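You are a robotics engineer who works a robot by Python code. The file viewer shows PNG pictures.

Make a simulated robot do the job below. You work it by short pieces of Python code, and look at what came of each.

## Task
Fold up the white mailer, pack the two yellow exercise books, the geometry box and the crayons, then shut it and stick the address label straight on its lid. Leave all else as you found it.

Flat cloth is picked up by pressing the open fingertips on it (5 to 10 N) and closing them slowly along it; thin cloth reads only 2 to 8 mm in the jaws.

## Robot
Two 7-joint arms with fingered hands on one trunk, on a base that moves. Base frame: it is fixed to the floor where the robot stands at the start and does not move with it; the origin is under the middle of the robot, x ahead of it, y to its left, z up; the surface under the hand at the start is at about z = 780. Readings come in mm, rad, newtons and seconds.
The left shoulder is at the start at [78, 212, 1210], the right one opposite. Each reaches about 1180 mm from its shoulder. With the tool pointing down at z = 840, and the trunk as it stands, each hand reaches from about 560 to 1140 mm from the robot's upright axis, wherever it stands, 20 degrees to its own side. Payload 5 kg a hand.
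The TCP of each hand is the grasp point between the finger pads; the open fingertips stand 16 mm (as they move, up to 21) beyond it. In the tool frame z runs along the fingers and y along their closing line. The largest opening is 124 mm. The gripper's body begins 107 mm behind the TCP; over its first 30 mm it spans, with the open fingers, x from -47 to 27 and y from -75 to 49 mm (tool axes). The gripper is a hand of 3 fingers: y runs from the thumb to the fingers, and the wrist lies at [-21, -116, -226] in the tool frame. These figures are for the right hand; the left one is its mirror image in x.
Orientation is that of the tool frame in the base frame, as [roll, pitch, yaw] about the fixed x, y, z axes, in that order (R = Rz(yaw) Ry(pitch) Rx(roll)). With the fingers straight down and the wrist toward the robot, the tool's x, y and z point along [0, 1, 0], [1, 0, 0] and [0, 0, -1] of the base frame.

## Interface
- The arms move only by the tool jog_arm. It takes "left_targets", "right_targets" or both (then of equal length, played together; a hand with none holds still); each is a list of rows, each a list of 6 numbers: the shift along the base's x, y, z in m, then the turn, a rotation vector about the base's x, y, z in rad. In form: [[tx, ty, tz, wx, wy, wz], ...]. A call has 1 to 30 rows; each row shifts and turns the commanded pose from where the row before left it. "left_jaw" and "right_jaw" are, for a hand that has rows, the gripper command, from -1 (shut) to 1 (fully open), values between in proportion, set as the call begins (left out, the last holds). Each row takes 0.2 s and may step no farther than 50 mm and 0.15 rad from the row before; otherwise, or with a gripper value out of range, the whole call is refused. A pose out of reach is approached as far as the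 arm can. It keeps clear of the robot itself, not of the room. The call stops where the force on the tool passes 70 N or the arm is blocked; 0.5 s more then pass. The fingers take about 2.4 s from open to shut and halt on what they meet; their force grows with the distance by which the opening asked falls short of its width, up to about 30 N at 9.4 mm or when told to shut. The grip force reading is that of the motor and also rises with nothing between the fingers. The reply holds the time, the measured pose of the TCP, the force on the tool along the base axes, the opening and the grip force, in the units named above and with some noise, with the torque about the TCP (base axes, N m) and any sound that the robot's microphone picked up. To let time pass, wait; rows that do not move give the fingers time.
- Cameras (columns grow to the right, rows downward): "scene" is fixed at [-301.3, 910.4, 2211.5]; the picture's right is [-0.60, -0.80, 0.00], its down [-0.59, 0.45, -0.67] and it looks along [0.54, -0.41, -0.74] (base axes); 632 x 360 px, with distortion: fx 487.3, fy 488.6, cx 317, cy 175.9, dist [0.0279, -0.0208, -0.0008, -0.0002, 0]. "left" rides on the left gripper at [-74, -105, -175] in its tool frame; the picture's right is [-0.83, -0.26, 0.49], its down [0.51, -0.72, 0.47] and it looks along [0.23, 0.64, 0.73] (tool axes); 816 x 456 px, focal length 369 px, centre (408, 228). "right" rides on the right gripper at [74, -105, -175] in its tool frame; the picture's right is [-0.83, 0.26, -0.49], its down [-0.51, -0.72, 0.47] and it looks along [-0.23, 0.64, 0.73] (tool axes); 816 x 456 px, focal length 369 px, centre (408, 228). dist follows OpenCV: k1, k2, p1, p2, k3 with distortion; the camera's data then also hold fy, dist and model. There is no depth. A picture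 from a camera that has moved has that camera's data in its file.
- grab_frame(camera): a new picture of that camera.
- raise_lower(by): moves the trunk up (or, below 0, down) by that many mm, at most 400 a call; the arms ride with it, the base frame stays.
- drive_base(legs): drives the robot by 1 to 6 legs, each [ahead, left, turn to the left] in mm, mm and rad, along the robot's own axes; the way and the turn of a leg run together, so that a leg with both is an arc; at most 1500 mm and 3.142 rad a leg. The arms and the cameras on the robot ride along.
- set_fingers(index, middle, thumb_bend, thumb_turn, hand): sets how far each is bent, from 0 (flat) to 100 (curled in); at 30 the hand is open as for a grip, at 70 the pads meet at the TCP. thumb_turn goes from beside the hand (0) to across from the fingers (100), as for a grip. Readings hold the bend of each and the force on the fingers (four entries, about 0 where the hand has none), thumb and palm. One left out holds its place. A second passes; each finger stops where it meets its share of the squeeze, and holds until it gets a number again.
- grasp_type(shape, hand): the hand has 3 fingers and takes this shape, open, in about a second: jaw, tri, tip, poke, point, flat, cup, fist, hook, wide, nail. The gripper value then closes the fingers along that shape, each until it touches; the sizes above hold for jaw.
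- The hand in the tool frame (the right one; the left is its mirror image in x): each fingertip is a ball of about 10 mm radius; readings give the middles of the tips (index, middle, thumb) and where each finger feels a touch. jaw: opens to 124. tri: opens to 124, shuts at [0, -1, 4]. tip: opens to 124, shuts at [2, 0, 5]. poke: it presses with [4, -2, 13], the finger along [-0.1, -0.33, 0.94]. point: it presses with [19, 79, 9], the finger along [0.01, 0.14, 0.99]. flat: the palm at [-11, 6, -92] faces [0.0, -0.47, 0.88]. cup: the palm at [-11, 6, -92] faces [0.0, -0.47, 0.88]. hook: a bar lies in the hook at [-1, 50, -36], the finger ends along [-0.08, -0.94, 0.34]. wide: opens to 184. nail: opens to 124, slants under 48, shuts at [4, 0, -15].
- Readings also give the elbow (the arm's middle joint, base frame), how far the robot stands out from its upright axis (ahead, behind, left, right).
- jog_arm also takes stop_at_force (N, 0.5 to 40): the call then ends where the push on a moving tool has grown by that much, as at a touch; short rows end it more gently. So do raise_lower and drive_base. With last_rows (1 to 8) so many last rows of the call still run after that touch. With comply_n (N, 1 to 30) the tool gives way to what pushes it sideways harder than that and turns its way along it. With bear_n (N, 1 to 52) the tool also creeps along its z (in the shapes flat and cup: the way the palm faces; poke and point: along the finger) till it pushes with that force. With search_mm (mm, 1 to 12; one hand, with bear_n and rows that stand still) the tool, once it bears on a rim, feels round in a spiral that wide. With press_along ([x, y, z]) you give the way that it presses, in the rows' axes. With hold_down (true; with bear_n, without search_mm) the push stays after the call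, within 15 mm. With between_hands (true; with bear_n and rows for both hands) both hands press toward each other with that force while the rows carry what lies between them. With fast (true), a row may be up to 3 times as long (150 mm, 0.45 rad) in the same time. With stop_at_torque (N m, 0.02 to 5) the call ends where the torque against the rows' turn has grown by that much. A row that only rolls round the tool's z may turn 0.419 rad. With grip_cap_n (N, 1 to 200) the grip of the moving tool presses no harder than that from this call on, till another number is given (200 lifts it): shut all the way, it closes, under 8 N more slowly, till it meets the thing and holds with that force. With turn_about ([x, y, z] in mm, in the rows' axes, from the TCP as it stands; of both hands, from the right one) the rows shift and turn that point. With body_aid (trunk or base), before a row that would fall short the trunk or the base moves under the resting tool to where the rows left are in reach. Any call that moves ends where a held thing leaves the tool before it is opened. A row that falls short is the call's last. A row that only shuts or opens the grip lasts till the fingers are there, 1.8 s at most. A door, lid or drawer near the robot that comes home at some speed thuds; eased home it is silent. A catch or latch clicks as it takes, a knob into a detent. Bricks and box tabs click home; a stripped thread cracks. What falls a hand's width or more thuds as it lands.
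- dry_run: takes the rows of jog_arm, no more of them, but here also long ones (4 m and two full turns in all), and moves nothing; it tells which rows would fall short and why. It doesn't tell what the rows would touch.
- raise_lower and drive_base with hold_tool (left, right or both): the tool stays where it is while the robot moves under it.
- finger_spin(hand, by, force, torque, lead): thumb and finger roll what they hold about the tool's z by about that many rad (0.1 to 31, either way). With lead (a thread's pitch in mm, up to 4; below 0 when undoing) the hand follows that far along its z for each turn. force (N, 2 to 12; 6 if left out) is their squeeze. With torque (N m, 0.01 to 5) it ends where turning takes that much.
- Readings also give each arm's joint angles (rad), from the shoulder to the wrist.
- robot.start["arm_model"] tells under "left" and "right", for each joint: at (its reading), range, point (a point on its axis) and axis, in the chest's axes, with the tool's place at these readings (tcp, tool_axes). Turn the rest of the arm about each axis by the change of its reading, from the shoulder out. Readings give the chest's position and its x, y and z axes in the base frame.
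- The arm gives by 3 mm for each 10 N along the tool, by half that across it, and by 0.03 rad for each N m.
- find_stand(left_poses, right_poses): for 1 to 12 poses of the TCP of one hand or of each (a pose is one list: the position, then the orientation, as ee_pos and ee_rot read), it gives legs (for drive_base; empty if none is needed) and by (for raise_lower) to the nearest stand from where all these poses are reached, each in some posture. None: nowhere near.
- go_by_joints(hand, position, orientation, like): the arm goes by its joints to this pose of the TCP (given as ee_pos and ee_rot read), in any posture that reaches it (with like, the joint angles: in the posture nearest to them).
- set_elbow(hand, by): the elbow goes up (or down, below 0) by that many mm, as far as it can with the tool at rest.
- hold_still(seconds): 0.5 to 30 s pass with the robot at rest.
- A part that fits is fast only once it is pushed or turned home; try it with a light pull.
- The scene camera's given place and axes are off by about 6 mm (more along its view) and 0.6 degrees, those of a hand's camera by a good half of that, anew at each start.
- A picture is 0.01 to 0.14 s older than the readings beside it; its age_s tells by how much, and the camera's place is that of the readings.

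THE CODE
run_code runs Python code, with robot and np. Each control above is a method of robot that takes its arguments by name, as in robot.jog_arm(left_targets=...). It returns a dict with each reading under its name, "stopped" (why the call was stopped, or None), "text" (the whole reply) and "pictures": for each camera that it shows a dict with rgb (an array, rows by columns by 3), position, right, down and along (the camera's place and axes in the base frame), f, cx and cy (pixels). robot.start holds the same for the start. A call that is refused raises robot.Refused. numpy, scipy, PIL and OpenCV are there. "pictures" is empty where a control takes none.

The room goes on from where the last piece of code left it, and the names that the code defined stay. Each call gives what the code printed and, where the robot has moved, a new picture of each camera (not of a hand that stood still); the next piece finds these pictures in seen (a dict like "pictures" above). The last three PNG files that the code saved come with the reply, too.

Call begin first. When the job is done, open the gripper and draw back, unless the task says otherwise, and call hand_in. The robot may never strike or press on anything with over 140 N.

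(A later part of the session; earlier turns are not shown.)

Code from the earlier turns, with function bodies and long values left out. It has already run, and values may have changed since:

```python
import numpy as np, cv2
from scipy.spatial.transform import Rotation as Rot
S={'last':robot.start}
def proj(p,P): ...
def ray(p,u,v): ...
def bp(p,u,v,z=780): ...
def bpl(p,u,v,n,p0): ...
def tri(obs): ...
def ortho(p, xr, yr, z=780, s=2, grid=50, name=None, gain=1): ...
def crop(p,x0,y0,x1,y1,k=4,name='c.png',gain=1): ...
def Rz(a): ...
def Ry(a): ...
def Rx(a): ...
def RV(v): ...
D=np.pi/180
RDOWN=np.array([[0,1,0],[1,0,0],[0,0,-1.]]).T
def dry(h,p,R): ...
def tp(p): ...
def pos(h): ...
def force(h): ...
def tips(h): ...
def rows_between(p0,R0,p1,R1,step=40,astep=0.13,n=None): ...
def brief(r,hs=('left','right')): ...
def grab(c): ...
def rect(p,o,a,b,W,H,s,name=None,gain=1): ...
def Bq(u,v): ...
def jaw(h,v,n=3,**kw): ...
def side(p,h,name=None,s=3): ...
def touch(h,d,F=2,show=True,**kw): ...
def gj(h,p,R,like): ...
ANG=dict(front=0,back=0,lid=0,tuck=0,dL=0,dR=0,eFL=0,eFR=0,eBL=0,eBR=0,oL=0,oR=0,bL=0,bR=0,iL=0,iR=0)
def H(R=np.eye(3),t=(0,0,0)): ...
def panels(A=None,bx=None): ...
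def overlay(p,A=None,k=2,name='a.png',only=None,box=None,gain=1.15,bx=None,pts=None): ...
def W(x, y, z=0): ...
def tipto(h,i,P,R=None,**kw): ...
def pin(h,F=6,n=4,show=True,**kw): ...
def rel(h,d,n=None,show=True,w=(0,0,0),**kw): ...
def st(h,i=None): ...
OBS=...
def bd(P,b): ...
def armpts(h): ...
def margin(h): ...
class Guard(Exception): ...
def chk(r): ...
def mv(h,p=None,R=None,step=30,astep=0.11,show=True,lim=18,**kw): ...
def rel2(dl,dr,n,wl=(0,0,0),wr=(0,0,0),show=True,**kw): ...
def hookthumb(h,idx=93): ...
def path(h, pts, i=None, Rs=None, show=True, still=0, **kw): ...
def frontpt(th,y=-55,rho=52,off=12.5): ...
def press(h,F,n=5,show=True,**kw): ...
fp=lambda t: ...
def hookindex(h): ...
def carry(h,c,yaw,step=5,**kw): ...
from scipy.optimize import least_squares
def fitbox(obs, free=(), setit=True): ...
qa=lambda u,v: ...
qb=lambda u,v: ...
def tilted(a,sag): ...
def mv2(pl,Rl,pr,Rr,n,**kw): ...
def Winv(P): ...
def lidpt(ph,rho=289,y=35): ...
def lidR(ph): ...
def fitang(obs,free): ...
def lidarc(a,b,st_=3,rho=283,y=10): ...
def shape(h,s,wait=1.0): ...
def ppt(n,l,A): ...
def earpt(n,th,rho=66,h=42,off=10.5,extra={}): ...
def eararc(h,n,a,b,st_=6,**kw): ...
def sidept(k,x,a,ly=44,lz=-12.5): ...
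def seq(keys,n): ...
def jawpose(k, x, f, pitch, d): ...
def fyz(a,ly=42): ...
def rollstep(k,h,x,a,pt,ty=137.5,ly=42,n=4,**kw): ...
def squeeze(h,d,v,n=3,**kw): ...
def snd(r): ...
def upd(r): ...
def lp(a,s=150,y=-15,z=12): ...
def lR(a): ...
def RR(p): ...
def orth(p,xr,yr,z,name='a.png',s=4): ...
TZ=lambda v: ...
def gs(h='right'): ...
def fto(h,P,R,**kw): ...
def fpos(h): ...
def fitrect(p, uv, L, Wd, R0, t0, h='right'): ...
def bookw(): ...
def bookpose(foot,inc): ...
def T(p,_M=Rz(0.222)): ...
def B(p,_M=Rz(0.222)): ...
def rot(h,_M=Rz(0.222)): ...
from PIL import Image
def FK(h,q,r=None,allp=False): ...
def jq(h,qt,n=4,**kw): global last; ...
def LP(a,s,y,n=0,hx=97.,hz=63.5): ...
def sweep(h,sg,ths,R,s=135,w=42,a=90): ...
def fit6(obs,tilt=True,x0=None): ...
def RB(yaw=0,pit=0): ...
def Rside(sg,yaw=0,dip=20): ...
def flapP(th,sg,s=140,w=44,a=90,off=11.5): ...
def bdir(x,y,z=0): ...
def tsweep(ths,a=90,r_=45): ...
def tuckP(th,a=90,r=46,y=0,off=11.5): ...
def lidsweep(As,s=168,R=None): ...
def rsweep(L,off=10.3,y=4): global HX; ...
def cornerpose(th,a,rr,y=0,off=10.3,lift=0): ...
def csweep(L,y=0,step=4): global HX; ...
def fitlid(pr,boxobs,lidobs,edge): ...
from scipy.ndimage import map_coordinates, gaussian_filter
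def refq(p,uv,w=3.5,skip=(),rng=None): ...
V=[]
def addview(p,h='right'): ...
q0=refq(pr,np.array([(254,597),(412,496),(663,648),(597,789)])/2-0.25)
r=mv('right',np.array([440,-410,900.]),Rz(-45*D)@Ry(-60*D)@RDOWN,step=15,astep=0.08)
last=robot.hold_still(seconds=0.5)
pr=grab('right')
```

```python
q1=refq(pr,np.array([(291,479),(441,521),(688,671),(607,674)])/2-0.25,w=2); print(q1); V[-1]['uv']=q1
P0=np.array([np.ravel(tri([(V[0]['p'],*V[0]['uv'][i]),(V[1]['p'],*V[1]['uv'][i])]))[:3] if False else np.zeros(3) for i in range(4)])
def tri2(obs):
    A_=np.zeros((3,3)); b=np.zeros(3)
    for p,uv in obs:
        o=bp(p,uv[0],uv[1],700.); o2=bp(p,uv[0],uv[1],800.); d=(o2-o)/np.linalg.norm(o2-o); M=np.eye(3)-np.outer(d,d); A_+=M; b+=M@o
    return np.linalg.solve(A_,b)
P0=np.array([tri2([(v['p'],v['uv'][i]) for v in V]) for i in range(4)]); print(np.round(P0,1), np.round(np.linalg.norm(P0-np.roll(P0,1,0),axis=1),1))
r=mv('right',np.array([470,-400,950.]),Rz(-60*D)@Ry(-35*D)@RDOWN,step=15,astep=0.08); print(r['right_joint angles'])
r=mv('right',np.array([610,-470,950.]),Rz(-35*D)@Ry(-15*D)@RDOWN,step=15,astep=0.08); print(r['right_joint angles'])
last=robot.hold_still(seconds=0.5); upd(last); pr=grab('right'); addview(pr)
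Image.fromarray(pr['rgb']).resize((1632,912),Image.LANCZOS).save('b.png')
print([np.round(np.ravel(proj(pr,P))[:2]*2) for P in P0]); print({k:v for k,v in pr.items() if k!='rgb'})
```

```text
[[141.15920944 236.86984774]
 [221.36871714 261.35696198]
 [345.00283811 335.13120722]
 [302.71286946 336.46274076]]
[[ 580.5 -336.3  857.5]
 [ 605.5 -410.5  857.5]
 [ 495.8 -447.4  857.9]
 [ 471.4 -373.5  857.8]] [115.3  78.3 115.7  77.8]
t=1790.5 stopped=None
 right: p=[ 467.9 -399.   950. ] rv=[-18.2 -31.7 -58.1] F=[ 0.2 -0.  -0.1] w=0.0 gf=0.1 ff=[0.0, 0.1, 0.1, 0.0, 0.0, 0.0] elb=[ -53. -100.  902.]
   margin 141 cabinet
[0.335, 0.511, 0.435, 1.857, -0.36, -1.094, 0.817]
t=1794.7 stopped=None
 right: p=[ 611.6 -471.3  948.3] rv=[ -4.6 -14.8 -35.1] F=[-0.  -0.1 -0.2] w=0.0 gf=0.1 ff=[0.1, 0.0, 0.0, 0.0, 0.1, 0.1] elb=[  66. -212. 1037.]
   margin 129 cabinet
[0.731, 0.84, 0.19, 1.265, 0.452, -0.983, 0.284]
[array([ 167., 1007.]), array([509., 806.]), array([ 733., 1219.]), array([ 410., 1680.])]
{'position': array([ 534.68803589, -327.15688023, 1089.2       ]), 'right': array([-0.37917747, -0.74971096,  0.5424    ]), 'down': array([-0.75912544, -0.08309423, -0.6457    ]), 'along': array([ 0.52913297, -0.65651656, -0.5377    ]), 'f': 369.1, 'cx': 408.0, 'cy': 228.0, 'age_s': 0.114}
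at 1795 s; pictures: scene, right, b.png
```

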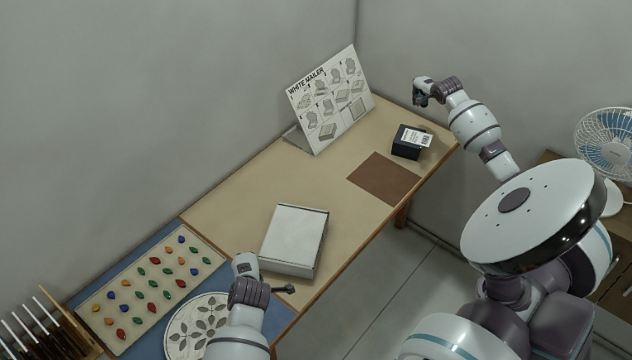

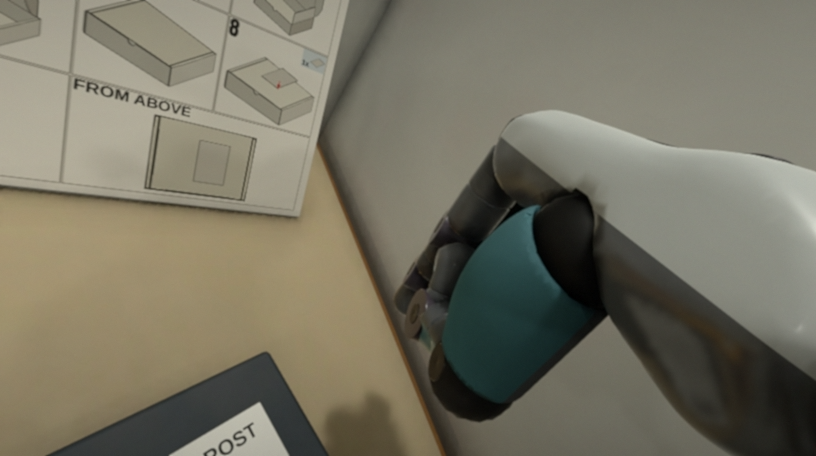

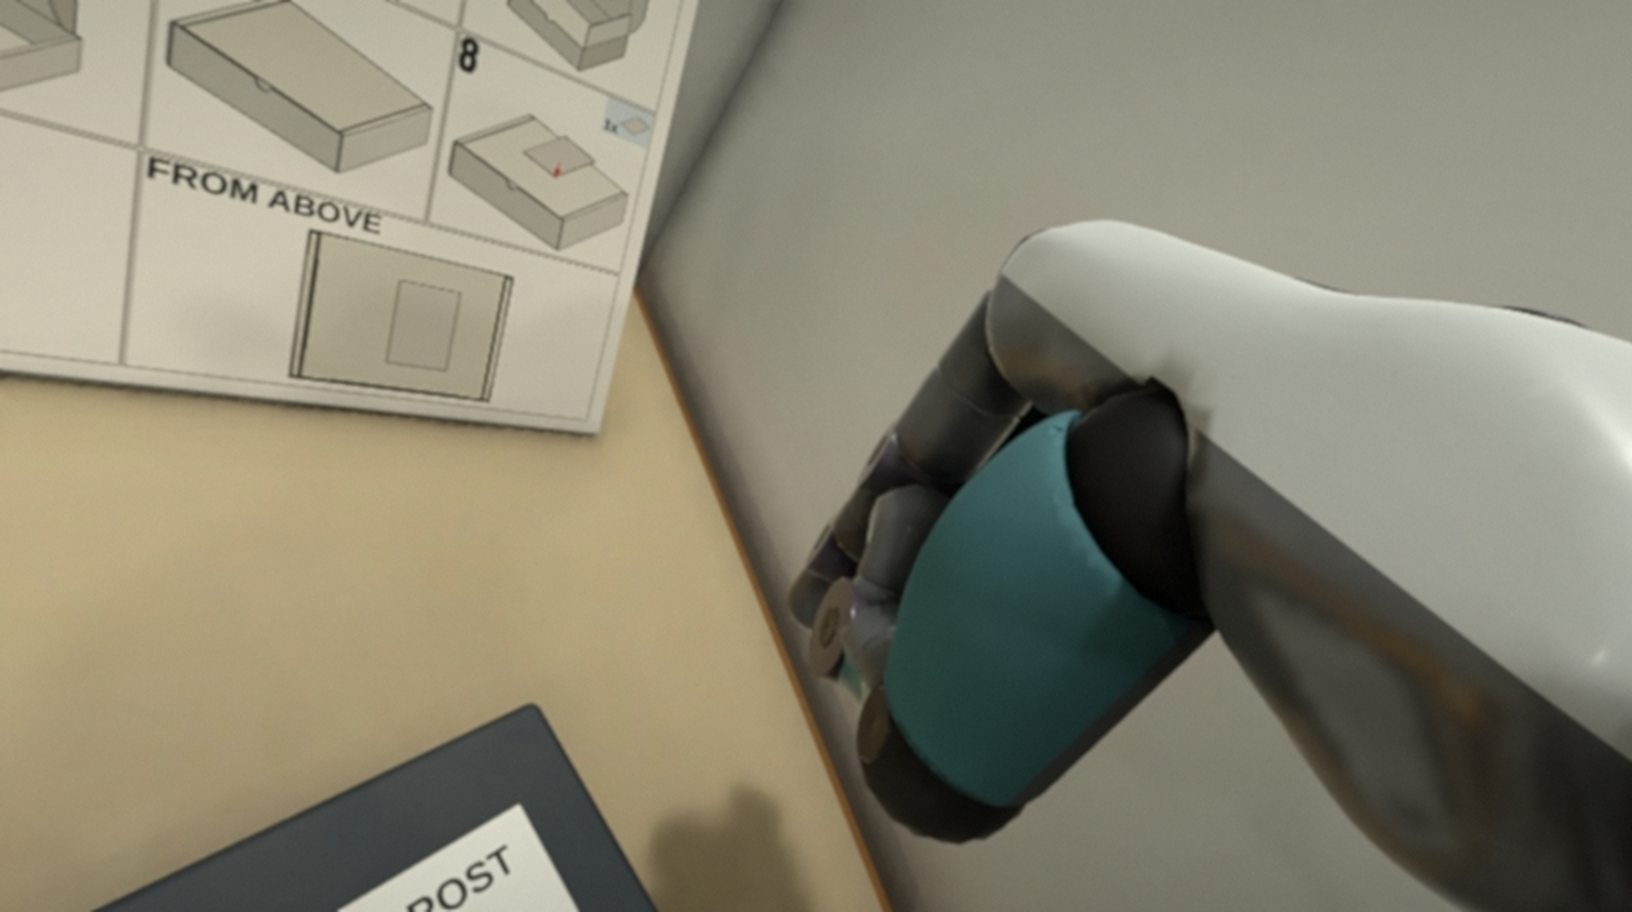

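```python
import cv2
qb=np.array([(311,230),(513,278),(488,401),(290,376)])/2-0.25
Hh=cv2.getPerspectiveTransform(qb.astype(np.float32),np.float32([(60,60),(60+252*4,60),(60+252*4,60+194*4),(60,60+194*4)]))
im=cv2.warpPerspective(pr['rgb'],Hh,(120+252*4,120+194*4),flags=cv2.INTER_CUBIC)
Image.fromarray(im).save('a.png')
ql=np.array([(400,280),(461,293),(447,371),(387,361)])/2-0.25
print((cv2.perspectiveTransform(ql[None].astype(np.float32),Hh)[0]-60)/4-[126,97])
r=mv('right',np.array([560,-330,990.]),Rz(-50*D)@Ry(-10*D)@RDOWN,step=20,astep=0.08); print(r['right_joint angles'])
r=mv('right',np.array([470,-330,990.]),Rz(-80*D)@Ry(-5*D)@RDOWN,step=20,astep=0.08); print(r['right_joint angles'])
last=robot.hold_still(seconds=0.5); upd(last); pr=grab('right'); addview(pr)
Image.fromarray(pr['rgb']).resize((1632,912),Image.LANCZOS).save('b.png')
print([np.round(np.ravel(proj(pr,P))[:2]*2) for P in P0])
```

```text
[[-19.24966431 -58.461689  ]
 [ 59.60241699 -58.57880402]
 [ 60.62261963  59.21188354]
 [-18.19512939  57.51791382]]
t=1797.8 stopped=None
 right: p=[ 560.5 -328.2  992.6] rv=[ -4.5  -9.4 -49.5] F=[0.3 0.1 0. ] w=0.0 gf=0.0 ff=[0.0, 0.0, 0.0, 0.1, 0.1, 0.0] elb=[  49. -185.  994.]
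   margin 127 cabinet
[0.648, 0.749, 0.183, 1.709, 0.175, -1.485, 0.684]
t=1800.1 stopped=None
 right: p=[ 469.2 -331.2  988.3] rv=[ -3.4  -4.3 -80. ] F=[0.4 0.1 0.7] w=0.0 gf=0.0 ff=[0.0, 0.0, 0.0, 0.0, 0.0, 0.0] elb=[  51. -160.  971.]
   margin 141 cabinet
[0.625, 0.677, 0.25, 1.801, -0.07, -1.883, 0.99]
[array([440., 563.]), array([511., 421.]), array([733., 513.]), array([704., 652.])]
at 1801 s; pictures: scene, right, a.png, b.png
```

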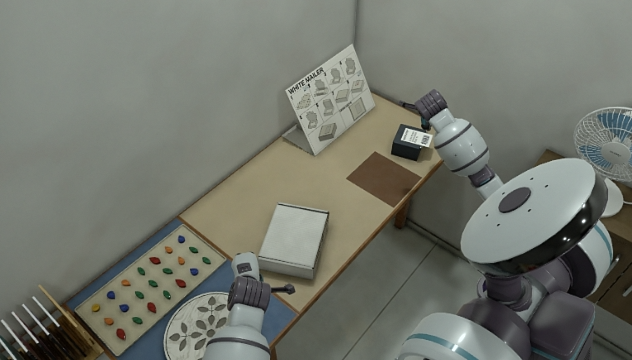

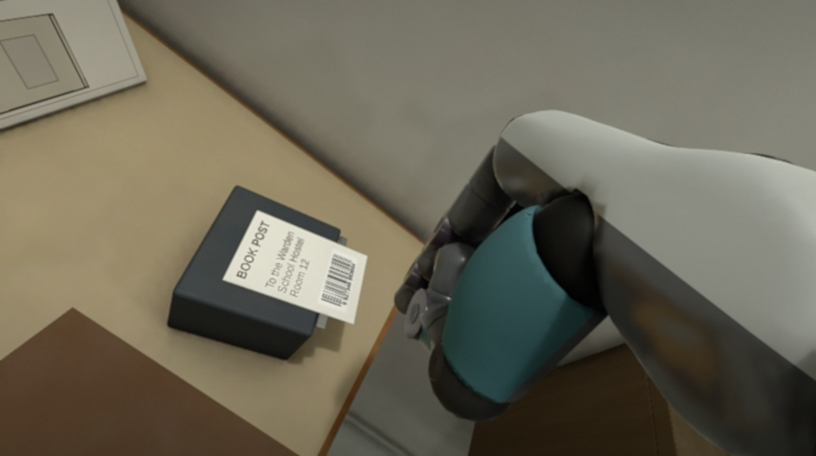

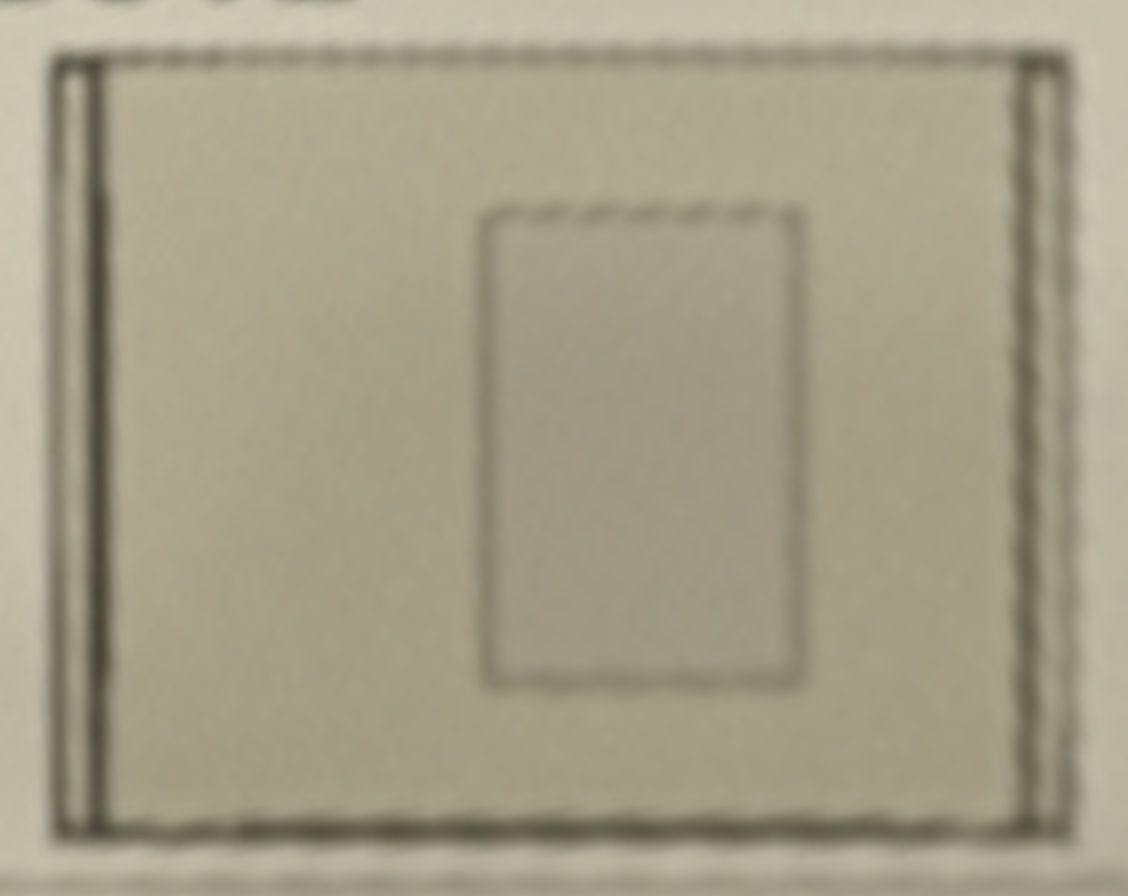

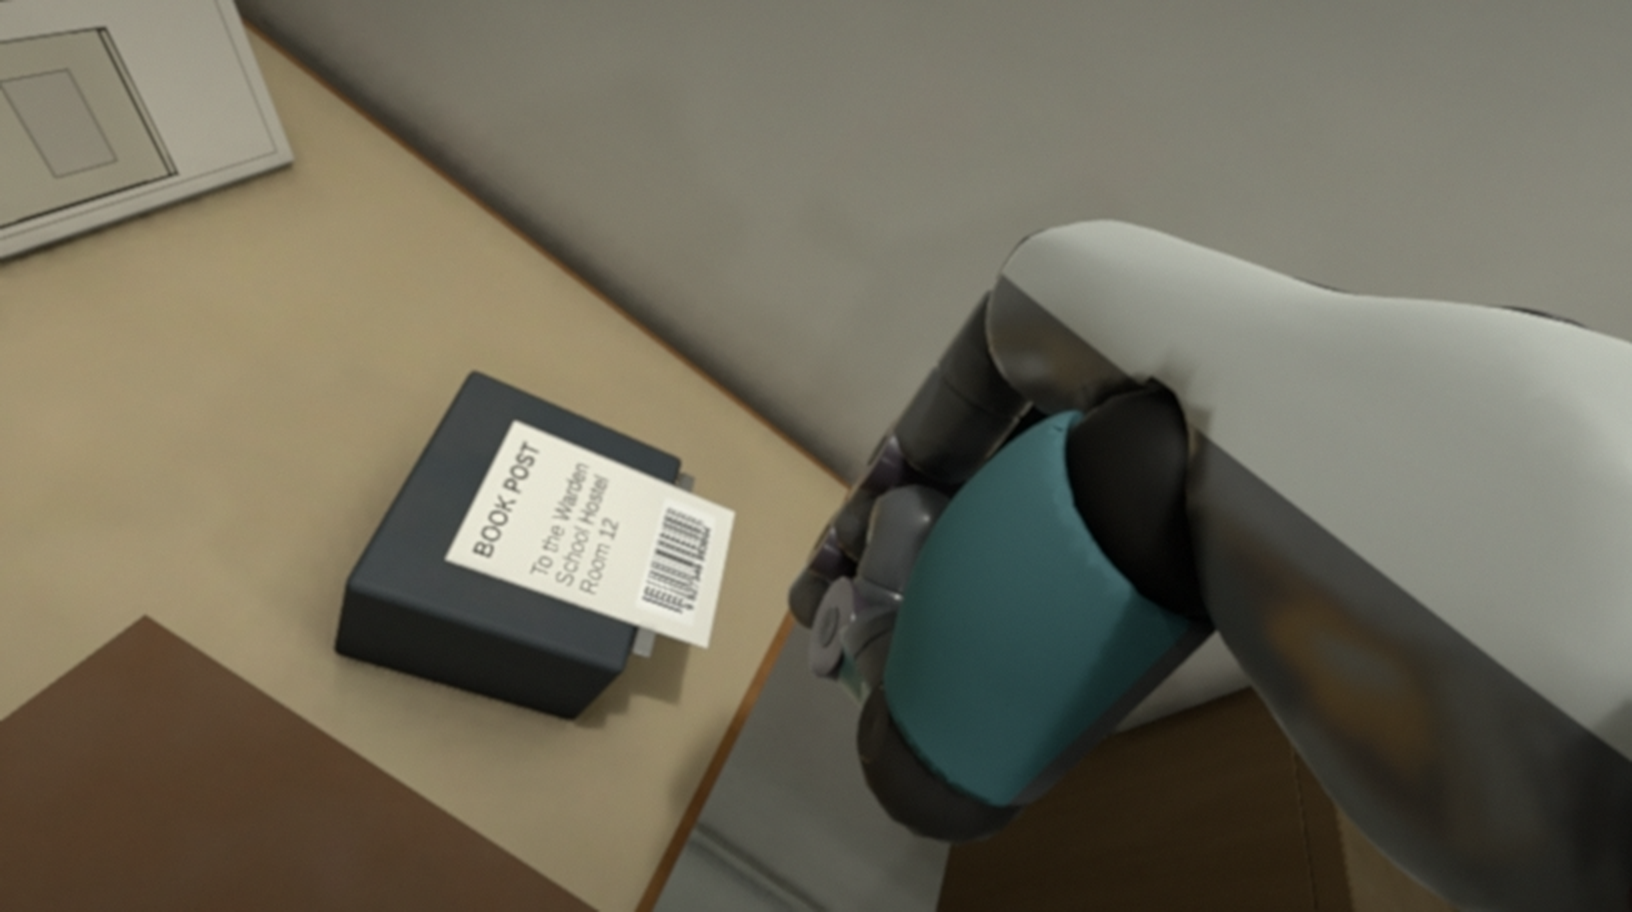

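```python
q3=refq(V[3]['p'],np.array([(444,560),(514,420),(735,512),(707,648)])/2-0.25); V[3]['uv']=q3
F={}
def ob(n,i,uv,s=0.6,two=True): F.setdefault(n,[]).append((i,np.array(uv,float)/2-0.25 if two else np.array(uv,float),s))
for k in range(4):
    ob('L%d'%k,0,V[0]['uv'][k],0.4,False); ob('L%d'%k,3,q3[k],0.4,False)
ob('L0',1,(291,479),1.5); ob('L2',1,(688,671),1.0); ob('L3',1,(607,674),0.7); ob('L1',2,(521,803))
for n,l in dict(cBR={0:(267,320),2:(600,433),3:(294,161)},dBR={0:(139,292),2:(488,401),3:(178,174)},dTR={0:(129,154),1:(268,388),2:(513,278),3:(105,28)},dTL={1:(98,312),2:(311,230)},dBL={1:(39,426),2:(290,376)},lTR={0:(74,173),1:(221,391),2:(461,293),3:(69,69)},lBR={0:(80,262),2:(447,371),3:(117,160)},lTL={1:(168,369),2:(400,280)},lBL={2:(387,361),3:(56,178)}).items():
    for i,uv in l.items(): ob(n,i,uv,0.7)
names=list(F)
X0=np.array([tri2([(V[i]['p'],uv) for i,uv,s in F[n]]) for n in names])
def corr(p,d):
    """picture with its camera corrected by d (3 turns, 3 shifts in camera axes)"""
    q=dict(p); C=np.array([p['right'],p['down'],p['along']]).T
    C2=C@Rot.from_rotvec(d[:3]).as_matrix()
    q['position']=np.array(p['position'])+C@d[3:6]; q['right'],q['down'],q['along']=C2.T
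    return q
def res(x):
    d=x[:6]; dv=x[6:6+6*len(V)].reshape(-1,6); X=x[6+6*len(V):].reshape(-1,3)
    Pc=[corr(v['p'],d+dv[i]) for i,v in enumerate(V)]
    o=[d[:3]/0.006,d[3:]/3.5,(dv[:,:3]/0.002).ravel(),(dv[:,3:]/0.5).ravel()]
    for j,n in enumerate(names):
        for i,uv,s in F[n]: o.append((np.ravel(proj(Pc[i],X[j]))[:2]-uv)/s)
    return np.concatenate(o)
s=least_squares(res,np.r_[np.zeros(6+6*len(V)),X0.ravel()],x_scale='jac')
CR=s.x[:6]; X=s.x[6+6*len(V):].reshape(-1,3); cov=np.linalg.inv(s.jac.T@s.jac); sd=np.sqrt(np.diag(cov))
print('mount',np.round(CR[:3]/D,2),np.round(CR[3:],1),'sd',np.round(sd[:3]/D,2),np.round(sd[3:6],1),'rms',np.sqrt(np.mean(s.fun**2)))
LB=np.array([X[names.index('L%d'%k)] for k in range(4)]); print(np.round(LB,1),np.round(np.linalg.norm(LB-np.roll(LB,1,0),axis=1),1), np.round(sd[6+6*len(V):][:12],1))
print(np.round(X[4:],1))
pc=corr(V[3]['p'],CR); print('mat corner',bp(pc,146/2,615/2,780),'own tip',np.ravel(proj(pc,tips('right')[0]))*2, np.ravel(proj(V[3]['p'],tips('right')[0]))*2)
ortho(pc,(430,640),(-500,-290),z=LB[:,2].mean(),s=5,grid=20,name='a.png')
```

```text
mount [-0.07 -0.12  0.28] [-2.7 -0.2  2.9] sd [0.29 0.2  0.18] [2.4 1.9 2. ] rms 0.3473290331066148
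[[ 583.4 -338.2  856.5]
 [ 608.  -411.4  856.5]
 [ 499.  -446.8  856.9]
 [ 474.6 -373.9  857.1]] [114.5  77.2 114.6  76.8] [1.8 1.3 1.6 1.7 1.7 1.9 2.3 1.8 1.6 2.3 1.4 1.4]
[[ 832.3 -518.   784.6]
 [ 835.  -450.7  797.8]
 [ 868.9 -450.8  855.7]
 [ 871.7 -364.6  853.8]
 [ 837.3 -364.   796.2]
 [ 863.1 -428.7  843.4]
 [ 844.3 -429.2  806.9]
 [ 864.5 -401.6  842.3]
 [ 843.  -401.2  808.4]]
mat corner [ 663.32205658 -284.58503289  780.        ] own tip [822.62038281 606.07307693] [811.02746022 604.33085555]
at 1801 s; pictures: a.png
```

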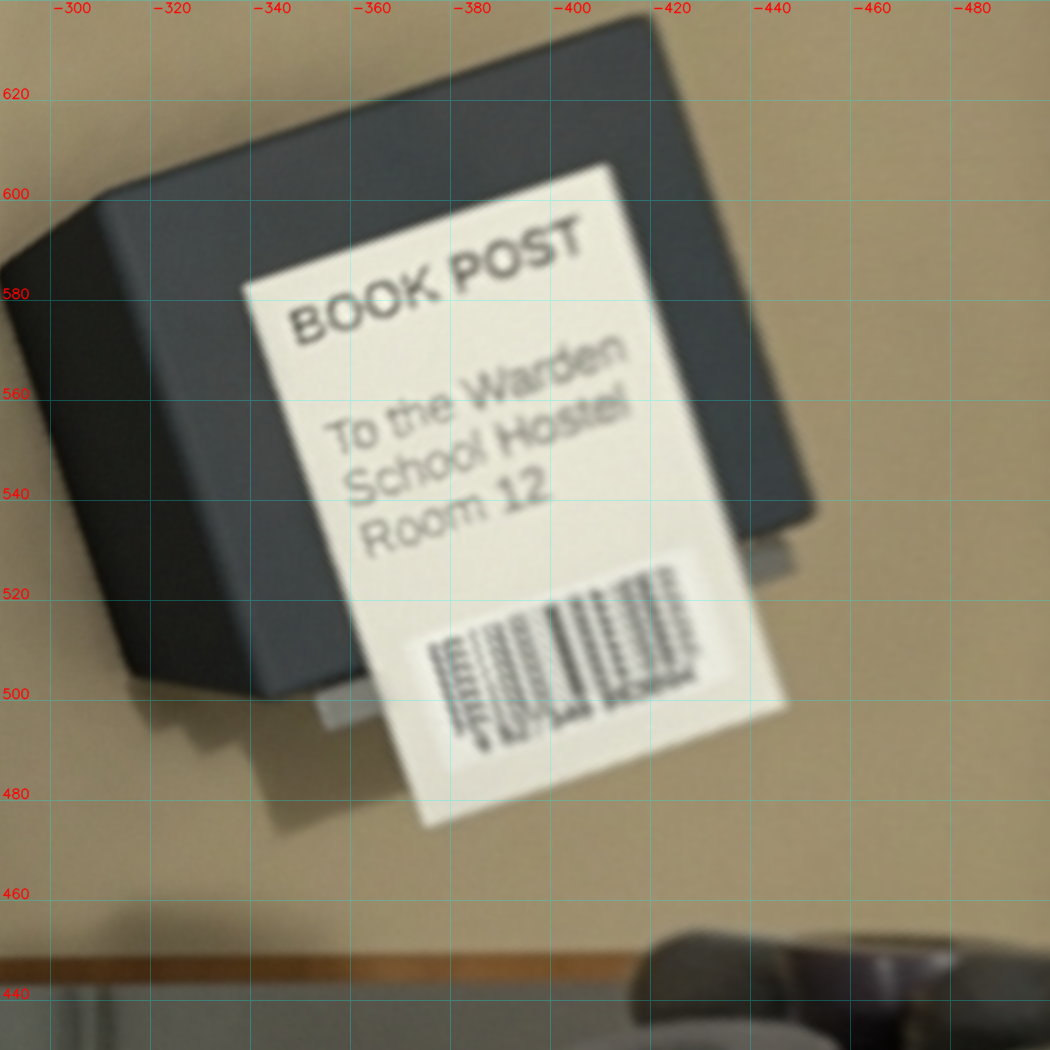

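```python
def boxd(P,lo,hi): return np.linalg.norm(np.maximum(0,np.maximum(np.array(lo)-P,P-np.array(hi))))
last=robot.hold_still(seconds=0.5); upd(last)
_,_,PJ=FK('right',last['right_joint angles'],allp=True); sh=PJ[1]; Lu=np.linalg.norm(PJ[3]-PJ[1]); Lf=np.linalg.norm(PJ[5]-PJ[3])
wl=rot('right').T@(PJ[5]-pos('right')); print(np.round(sh),Lu,Lf,np.round(wl))
mid=(LB[2]+LB[3])/2; ax=((LB[0]+LB[1])/2-mid); ax/=np.linalg.norm(ax); print(mid,np.arctan2(ax[1],ax[0])/D)
for dy,dx in [(0,0),(-100,0),(-100,60),(0,80)]:
  for dz in [-150,-280]:
    for psi in [18,0]:
        R=Rz(psi*D)@Ry(-85*D)@RDOWN; w=mid+5*ax+R@wl; s_=sh+[dx,dy,dz]; d=np.linalg.norm(w-s_)
        if d>Lu+Lf-15: print(dy,dx,dz,psi,'far',round(d)); continue
        u=(w-s_)/d; a=(Lu**2-Lf**2+d*d)/(2*d); rr=np.sqrt(Lu**2-a*a); dn=np.array([0,0,-1.])+u*u[2]; dn/=np.linalg.norm(dn); sd_=np.cross(u,dn)
        out=[]
        for ph in [-30,0,30]:
            e=s_+a*u+rr*(dn*np.cos(ph*D)+sd_*np.sin(ph*D))
            pts=[e+(w-e)*t for t in np.linspace(0,1,12)]+[s_+(e-s_)*t for t in np.linspace(0,1,8)]
            m={k:round(min(boxd(P,*OBS[k]) for P in pts)) for k in ['cabinet','table','wallR']}
            bend=np.arccos(((w-e)/Lf)@(R@np.array([0,0.49,0.872])))/D
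            out.append((ph,np.round(e).astype(int).tolist(),list(m.values()),round(bend)))
        print(dy,dx,dz,psi,round(d),out)
```

```text
[ -85.  148. 1312.] 479.7306942199881 442.97924777749614 [ -22. -116. -225.]
[ 486.82150932 -410.34328564  857.02812067] 18.10259007523809
0 0 -150 18 845 [(-30, [-14, -171, 811], [26, 138, 98], 72), (0, [61, -116, 789], [67, 138, 98], 81), (30, [148, -81, 811], [109, 138, 98], 94)]
0 0 -150 0 783 [(-30, [-64, -127, 770], [45, 156, 169], 49), (0, [32, -50, 742], [83, 156, 169], 61), (30, [145, -2, 770], [117, 156, 169], 77)]
0 0 -280 18 791 [(-30, [-33, -191, 697], [16, 138, 98], 62), (0, [66, -124, 667], [67, 138, 98], 75), (30, [174, -76, 697], [120, 138, 98], 91)]
0 0 -280 0 725 [(-30, [-72, -153, 659], [35, 156, 169], 39), (0, [43, -68, 624], [84, 156, 169], 55), (30, [173, -8, 659], [122, 156, 169], 74)]
-100 0 -150 18 771 [(-30, [-63, -217, 763], [2, 138, 98], 61), (0, [33, -132, 734], [52, 138, 98], 75), (30, [149, -78, 763], [110, 138, 98], 91)]
-100 0 -150 0 713 [(-30, [-104, -177, 739], [23, 156, 169], 40), (0, [2, -73, 707], [73, 156, 169], 55), (30, [133, -6, 739], [113, 156, 169], 74)]
-100 0 -280 18 712 [(-30, [-68, -245, 653], [0, 138, 98], 52), (0, [46, -152, 617], [54, 138, 98], 69), (30, [177, -84, 653], [120, 138, 98], 88)]
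-100 0 -280 0 648 [(-30, [-102, -210, 628], [12, 156, 169], 30), (0, [20, -99, 588], [72, 156, 169], 49), (30, [164, -19, 628], [120, 156, 169], 72)]
-100 60 -150 18 744 [(-30, [-46, -198, 751], [10, 138, 98], 64), (0, [64, -115, 720], [69, 138, 98], 78), (30, [193, -67, 751], [127, 138, 98], 96)]
-100 60 -150 0 686 [(-30, [-86, -153, 731], [33, 156, 169], 43), (0, [35, -53, 697], [83, 156, 169], 59), (30, [180, 4, 731], [124, 156, 169], 79)]
-100 60 -280 18 683 [(-30, [-51, -228, 641], [7, 138, 98], 55), (0, [77, -139, 603], [69, 138, 98], 72), (30, [221, -79, 641], [136, 138, 98], 93)]
-100 60 -280 0 619 [(-30, [-84, -188, 619], [22, 156, 169], 33), (0, [52, -84, 578], [84, 156, 169], 54), (30, [210, -14, 619], [129, 156, 169], 77)]
0 80 -150 18 814 [(-30, [6, -152, 788], [37, 138, 98], 74), (0, [100, -95, 763], [87, 138, 98], 85), (30, [205, -65, 788], [131, 138, 98], 99)]
0 80 -150 0 752 [(-30, [-39, -102, 754], [57, 156, 169], 52), (0, [75, -29, 724], [96, 156, 169], 66), (30, [205, 9, 754], [128, 156, 169], 83)]
0 80 -280 18 758 [(-30, [-9, -174, 677], [27, 138, 98], 65), (0, [106, -110, 644], [87, 138, 98], 79), (30, [232, -69, 677], [141, 138, 98], 96)]
0 80 -280 0 691 [(-30, [-46, -131, 644], [47, 156, 169], 43), (0, [86, -53, 606], [96, 156, 169], 60), (30, [231, -4, 644], [133, 156, 169], 81)]
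at 1801 s; pictures: scene
```

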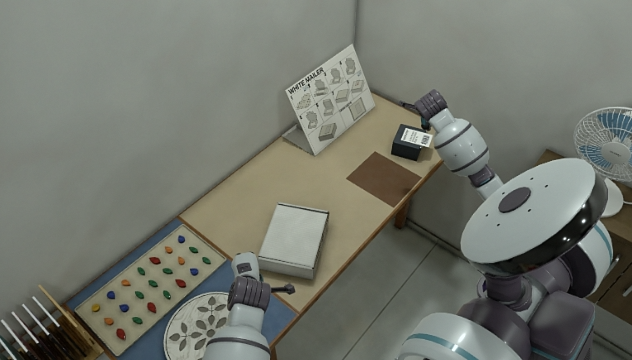

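```python
r=mv('right',np.array([420,-250,1010.]),Rz(-50*D)@Ry(-20*D)@RDOWN,step=20,astep=0.08); print(r['right_joint angles'])
last=robot.drive_base(legs=[[130,0,0]]); upd(last); print(last['stopped'],last['robot x, y, heading'],np.round(pos('right')),np.round(pos('left')),margin('right'))
last=robot.raise_lower(by=-140,hold_tool='both'); upd(last); print(last['stopped'],last['chest position'],np.round(pos('right')),np.round(pos('left')),margin('right'),last['right_joint angles'],last['left_joint angles'],T(np.array(last['right_elbow'])))
shape('right','jaw')
r=jaw('right',-0.55,6,grip_cap_n=8); gs('right')
```

```text
t=1803.6 stopped=None
 right: p=[ 419.  -250.4 1010.8] rv=[ -8.8 -18.5 -49.8] F=[-0.1 -0.4  0.2] w=0.0 gf=0.0 ff=[0.0, 0.1, 0.0, 0.0, 0.0, 0.0] elb=[ -91. -170.  956.]
   margin 126 cabinet
[0.234, 0.702, 0.37, 2.218, 0.047, -1.553, 0.817]
None [-82.6, 346.3, 0.217] [ 548. -252. 1011.] [ 627.  562. 1010.] (np.float64(125.8527874048531), 'cabinet')
None [-17.3, 364.1, 1176.7] [ 548. -252. 1012.] [ 628.  562. 1011.] (np.float64(54.3395601973227), 'cabinet') [0.562, 0.892, 0.503, 2.335, 0.293, -1.817, 0.794] [1.541, 1.175, -0.773, 2.316, 1.159, -1.182, 0.548] [ 112.98480921 -235.6604398   876.5       ]
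jaw [[8.9, 71.3, 3.7], [-15.9, 71.8, 5.6], [0.0, -72.8, 1.9]] [30.0, 30.0, 32.0, 97.0] 120.6
w=27.1 gf=0.0 F=[-0.6 -0.1  0.1] ff=[0.1, 0.1, 0.0, 0.1, 0.1, 0.1] tips=[[7.9, 23.7, 5.4], [-15.4, 24.5, 5.6], [0.2, -25.6, 3.5]] touch=None z=[1015.  1015.   999.8]
at 1814 s; pictures: scene, right, left
```

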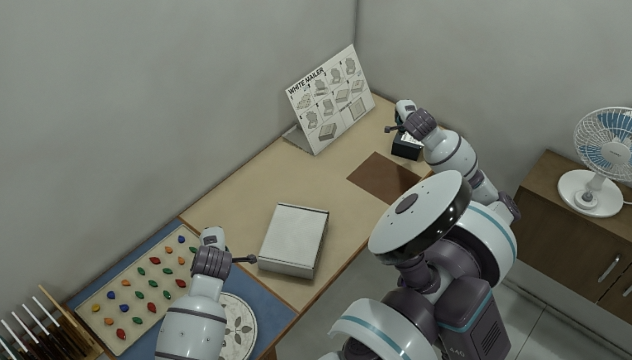

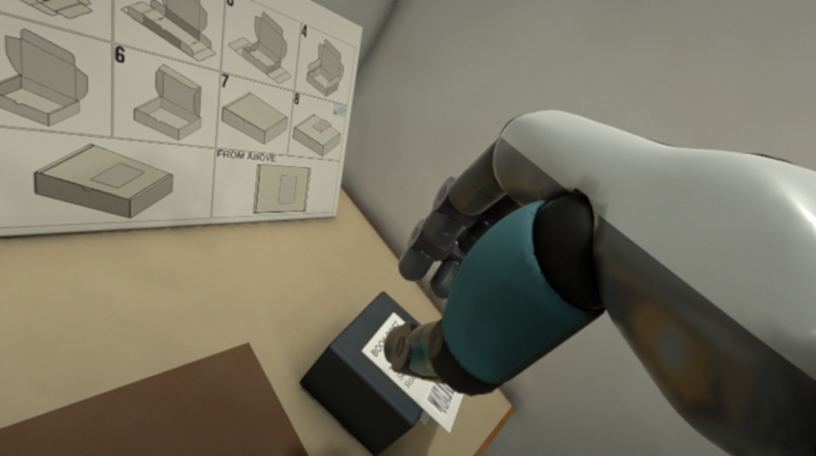

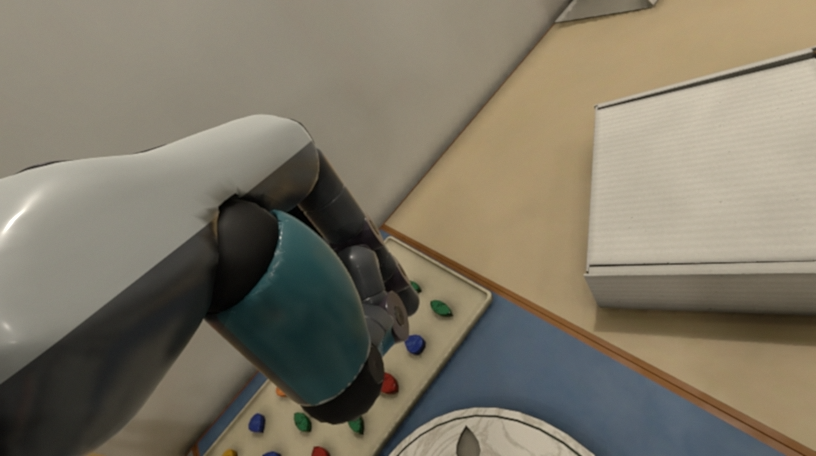

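```python
from PIL import Image
ps=grab('scene'); pr=grab('right')
Image.fromarray(ps['rgb']).resize((1264,720),Image.LANCZOS).save('s.png')
Image.fromarray(pr['rgb']).save('r.png')
print(pos('right'),pos('left'))
```

```text
[ 550.04027178 -250.96738717 1011.9       ] [ 628.00598854  559.96715829 1009.8       ]
at 1814 s; pictures: s.png, r.png
```

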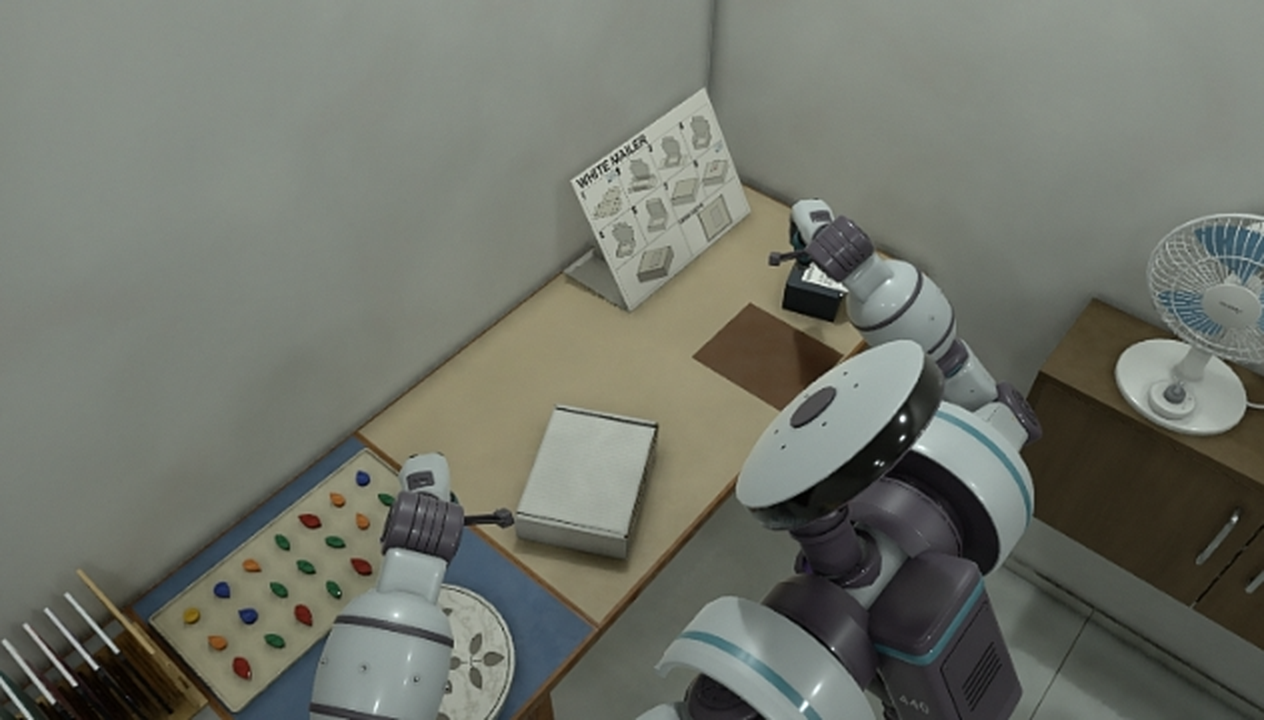

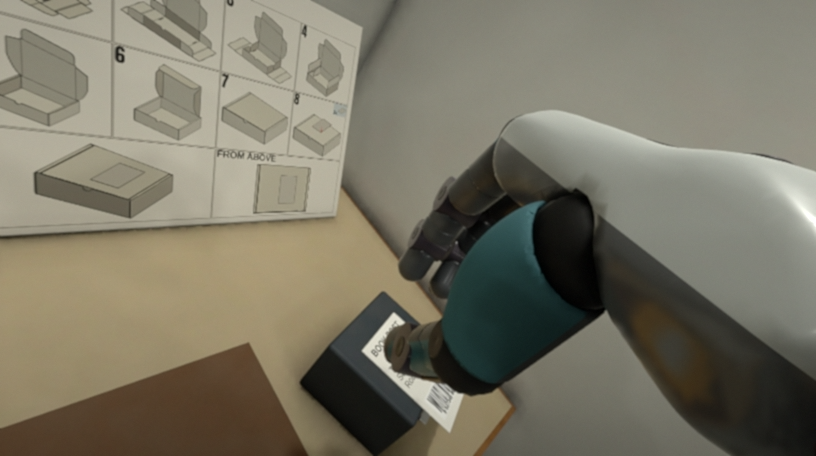

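```python
crop(pr,200,90,360,225,6,'c.png')
print(LB, mid, ax)
print(S['last']['right_joint angles'], S['last']['right_elbow'] if 'right_elbow' in S['last'] else [k for k in S['last']])
print(S['last']['right_fingertips'])
print(OBS)
print([ (j['range']) for j in robot.start['arm_model']['right']['joints']] if 'joints' in robot.start['arm_model']['right'] else robot.start['arm_model']['right'])
```

```text
[[ 583.35742416 -338.16260198  856.50062465]
 [ 607.98307031 -411.35857365  856.46242109]
 [ 499.02334079 -446.77304879  856.92514354]
 [ 474.61967786 -373.91352248  857.13109779]] [ 486.82150932 -410.34328564  857.02812067] [ 0.95049086  0.31071586 -0.00477301]
[0.564, 0.892, 0.501, 2.334, 0.293, -1.819, 0.794] [161.9, -205.1, 876.3]
[[7.9, 23.7, 5.4], [-15.4, 24.5, 5.6], [0.2, -25.6, 3.5]]
{'cabinet': ([-2000, -700, 480], [120, -360, 905]), 'fan': ([-260, -600, 900], [72, -415, 1335]), 'wallR': ([-3000, -2000, 0], [3000, -600, 3000]), 'wallB': ([1028, -3000, 0], [3000, 3000, 3000]), 'table': ([414, -600, 0], [1030, 3000, 781]), 'disp': ([480, -520, 780], [670, -300, 870]), 'rack': ([740, 920, 780], [1030, 1200, 1010])}
{'at': [1.22033, 0.5606, -0.27088, 2.18934, 0.62221, -2.00818, 0.57596], 'range': [[-1.15192, 2.96706], [-0.40143, 2.56563], [-2.56563, 2.56563], [0.03491, 2.51327], [-2.86234, 2.86234], [-2.00713, 2.00713], [-3.00197, 3.00197]], 'point': [[20.0, -128.0, 0.0], [20.0, -211.7, 0.0], [134.2, -288.1, -41.7], [417.2, -458.0, -108.3], [438.4, -399.2, 23.4], [413.6, -251.1, 283.4], [463.9, -251.1, 261.4]], 'axis': [[0.0, -1.0, 0.0], [-0.3433, 0.0, -0.9392], [0.7954, -0.5318, -0.2907], [-0.3894, -0.816, 0.4272], [-0.0828, 0.493, 0.8661], [0.2183, -0.839, 0.4984], [0.9159, -0.0001, -0.4014]], 'slides': [False, False, False, False, False, False, False], 'tcp':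 [625.0, -229.8, 143.6], 'tool_axes': [[0.0003, 1.0, 0.0004], [0.8718, -0.0005, 0.4899], [0.4899, 0.0002, -0.8718]]}
at 1814 s; pictures: c.png
```

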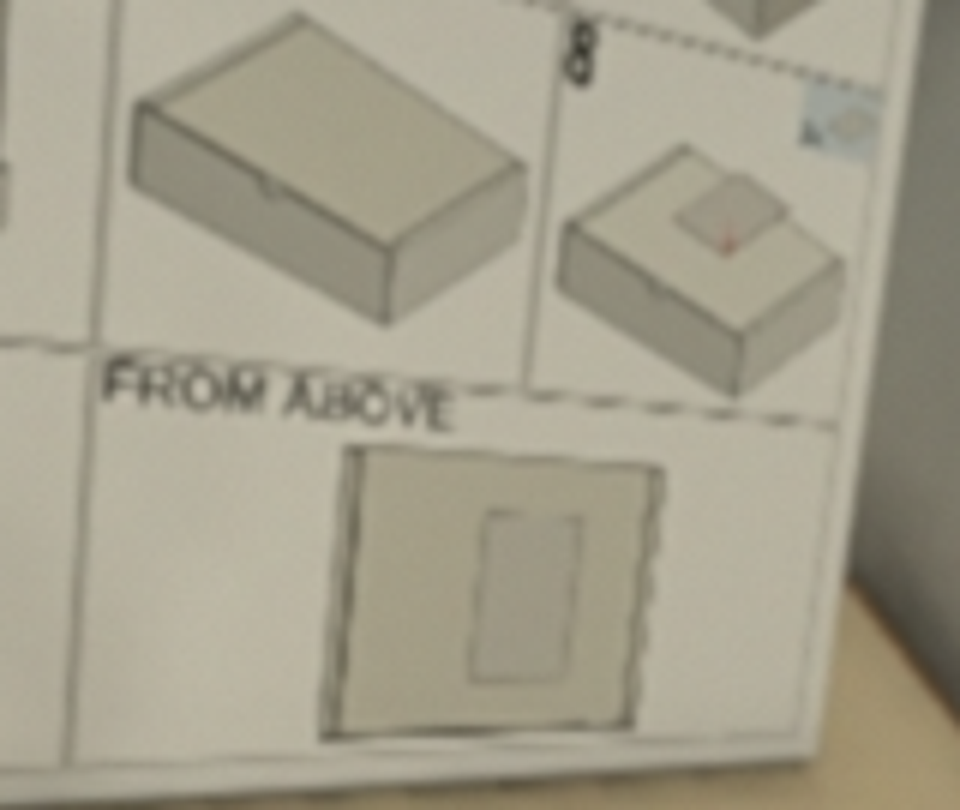

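```python
last=S['last']
def ik(h,q0,p,R,it=60,elb=None,we=0.0):
    q=np.array(q0,float); rg=np.array(robot.start['arm_model'][h]['range'])
    def res(q):
        pp,RR,P=FK(h,q,allp=True)
        r=list((pp-p))+list(Rot.from_matrix(RR@R.T).as_rotvec()*300)
        r+=list((q-np.array(q0))*3)
        if elb is not None: r+=list((P[3]-elb)*we)
        return np.array(r)
    from scipy.optimize import least_squares
    o=least_squares(res,np.clip(q,rg[:,0]+1e-3,rg[:,1]-1e-3),bounds=(rg[:,0],rg[:,1]))
    pp,RR,P=FK(h,o.x,allp=True)
    return o.x,np.linalg.norm(pp-p),P
q=np.array(last['right_joint angles'])
way=[((550,-251,1012),-50,-20),((520,-280,1012),-25,-30),((500,-300,1000),-5,-45),((470,-340,980),0,-65),((440,-400,940),0,-85),((430,-410,857),0,-85),((491,-409,857),0,-85)]
for p,y,pi_ in way:
    q,e,P=ik('right',q,np.array(p,float),Rz(y*D)@Ry(pi_*D)@RDOWN)
    print(p,y,pi_,np.round(q,2),round(e,1),'elbow',np.round(P[3]),'wrist',np.round(P[5]))
print(D)
```

```text
(550, -251, 1012) -50 -20 [ 0.57  0.9   0.49  2.33  0.29 -1.82  0.8 ] 0.0 elbow [ 113. -237.  881.] wrist [ 414. -122. 1184.]
(520, -280, 1012) -25 -30 [ 0.37  0.67  0.89  2.33  0.65 -1.36  0.26] 0.0 elbow [  33. -173.  812.] wrist [ 318. -209. 1149.]
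(500, -300, 1000) -5 -45 [ 0.38  0.48  1.09  2.18  1.21 -1.12 -0.39] 0.0 elbow [  23. -100.  759.] wrist [ 258. -300. 1078.]
(470, -340, 980) 0 -65 [ 0.54  0.29  1.25  1.99  1.63 -1.13 -0.91] 0.0 elbow [ 82. -23. 718.] wrist [ 217. -361.  970.]
(440, -400, 940) 0 -85 [ 0.72  0.24  1.42  1.69  1.94 -1.29 -1.3 ] 0.0 elbow [157.   0. 716.] wrist [ 205. -421.  844.]
(430, -410, 857) 0 -85 [ 0.71  0.22  1.45  1.52  1.99 -1.39 -1.46] 0.0 elbow [151.   7. 713.] wrist [ 195. -431.  761.]
(491, -409, 857) 0 -85 [ 0.77  0.23  1.38  1.48  1.94 -1.35 -1.5 ] 0.0 elbow [183.   5. 720.] wrist [ 256. -430.  761.]
0.017453292519943295
at 1814 s; pictures: none, as the robot has not moved
```

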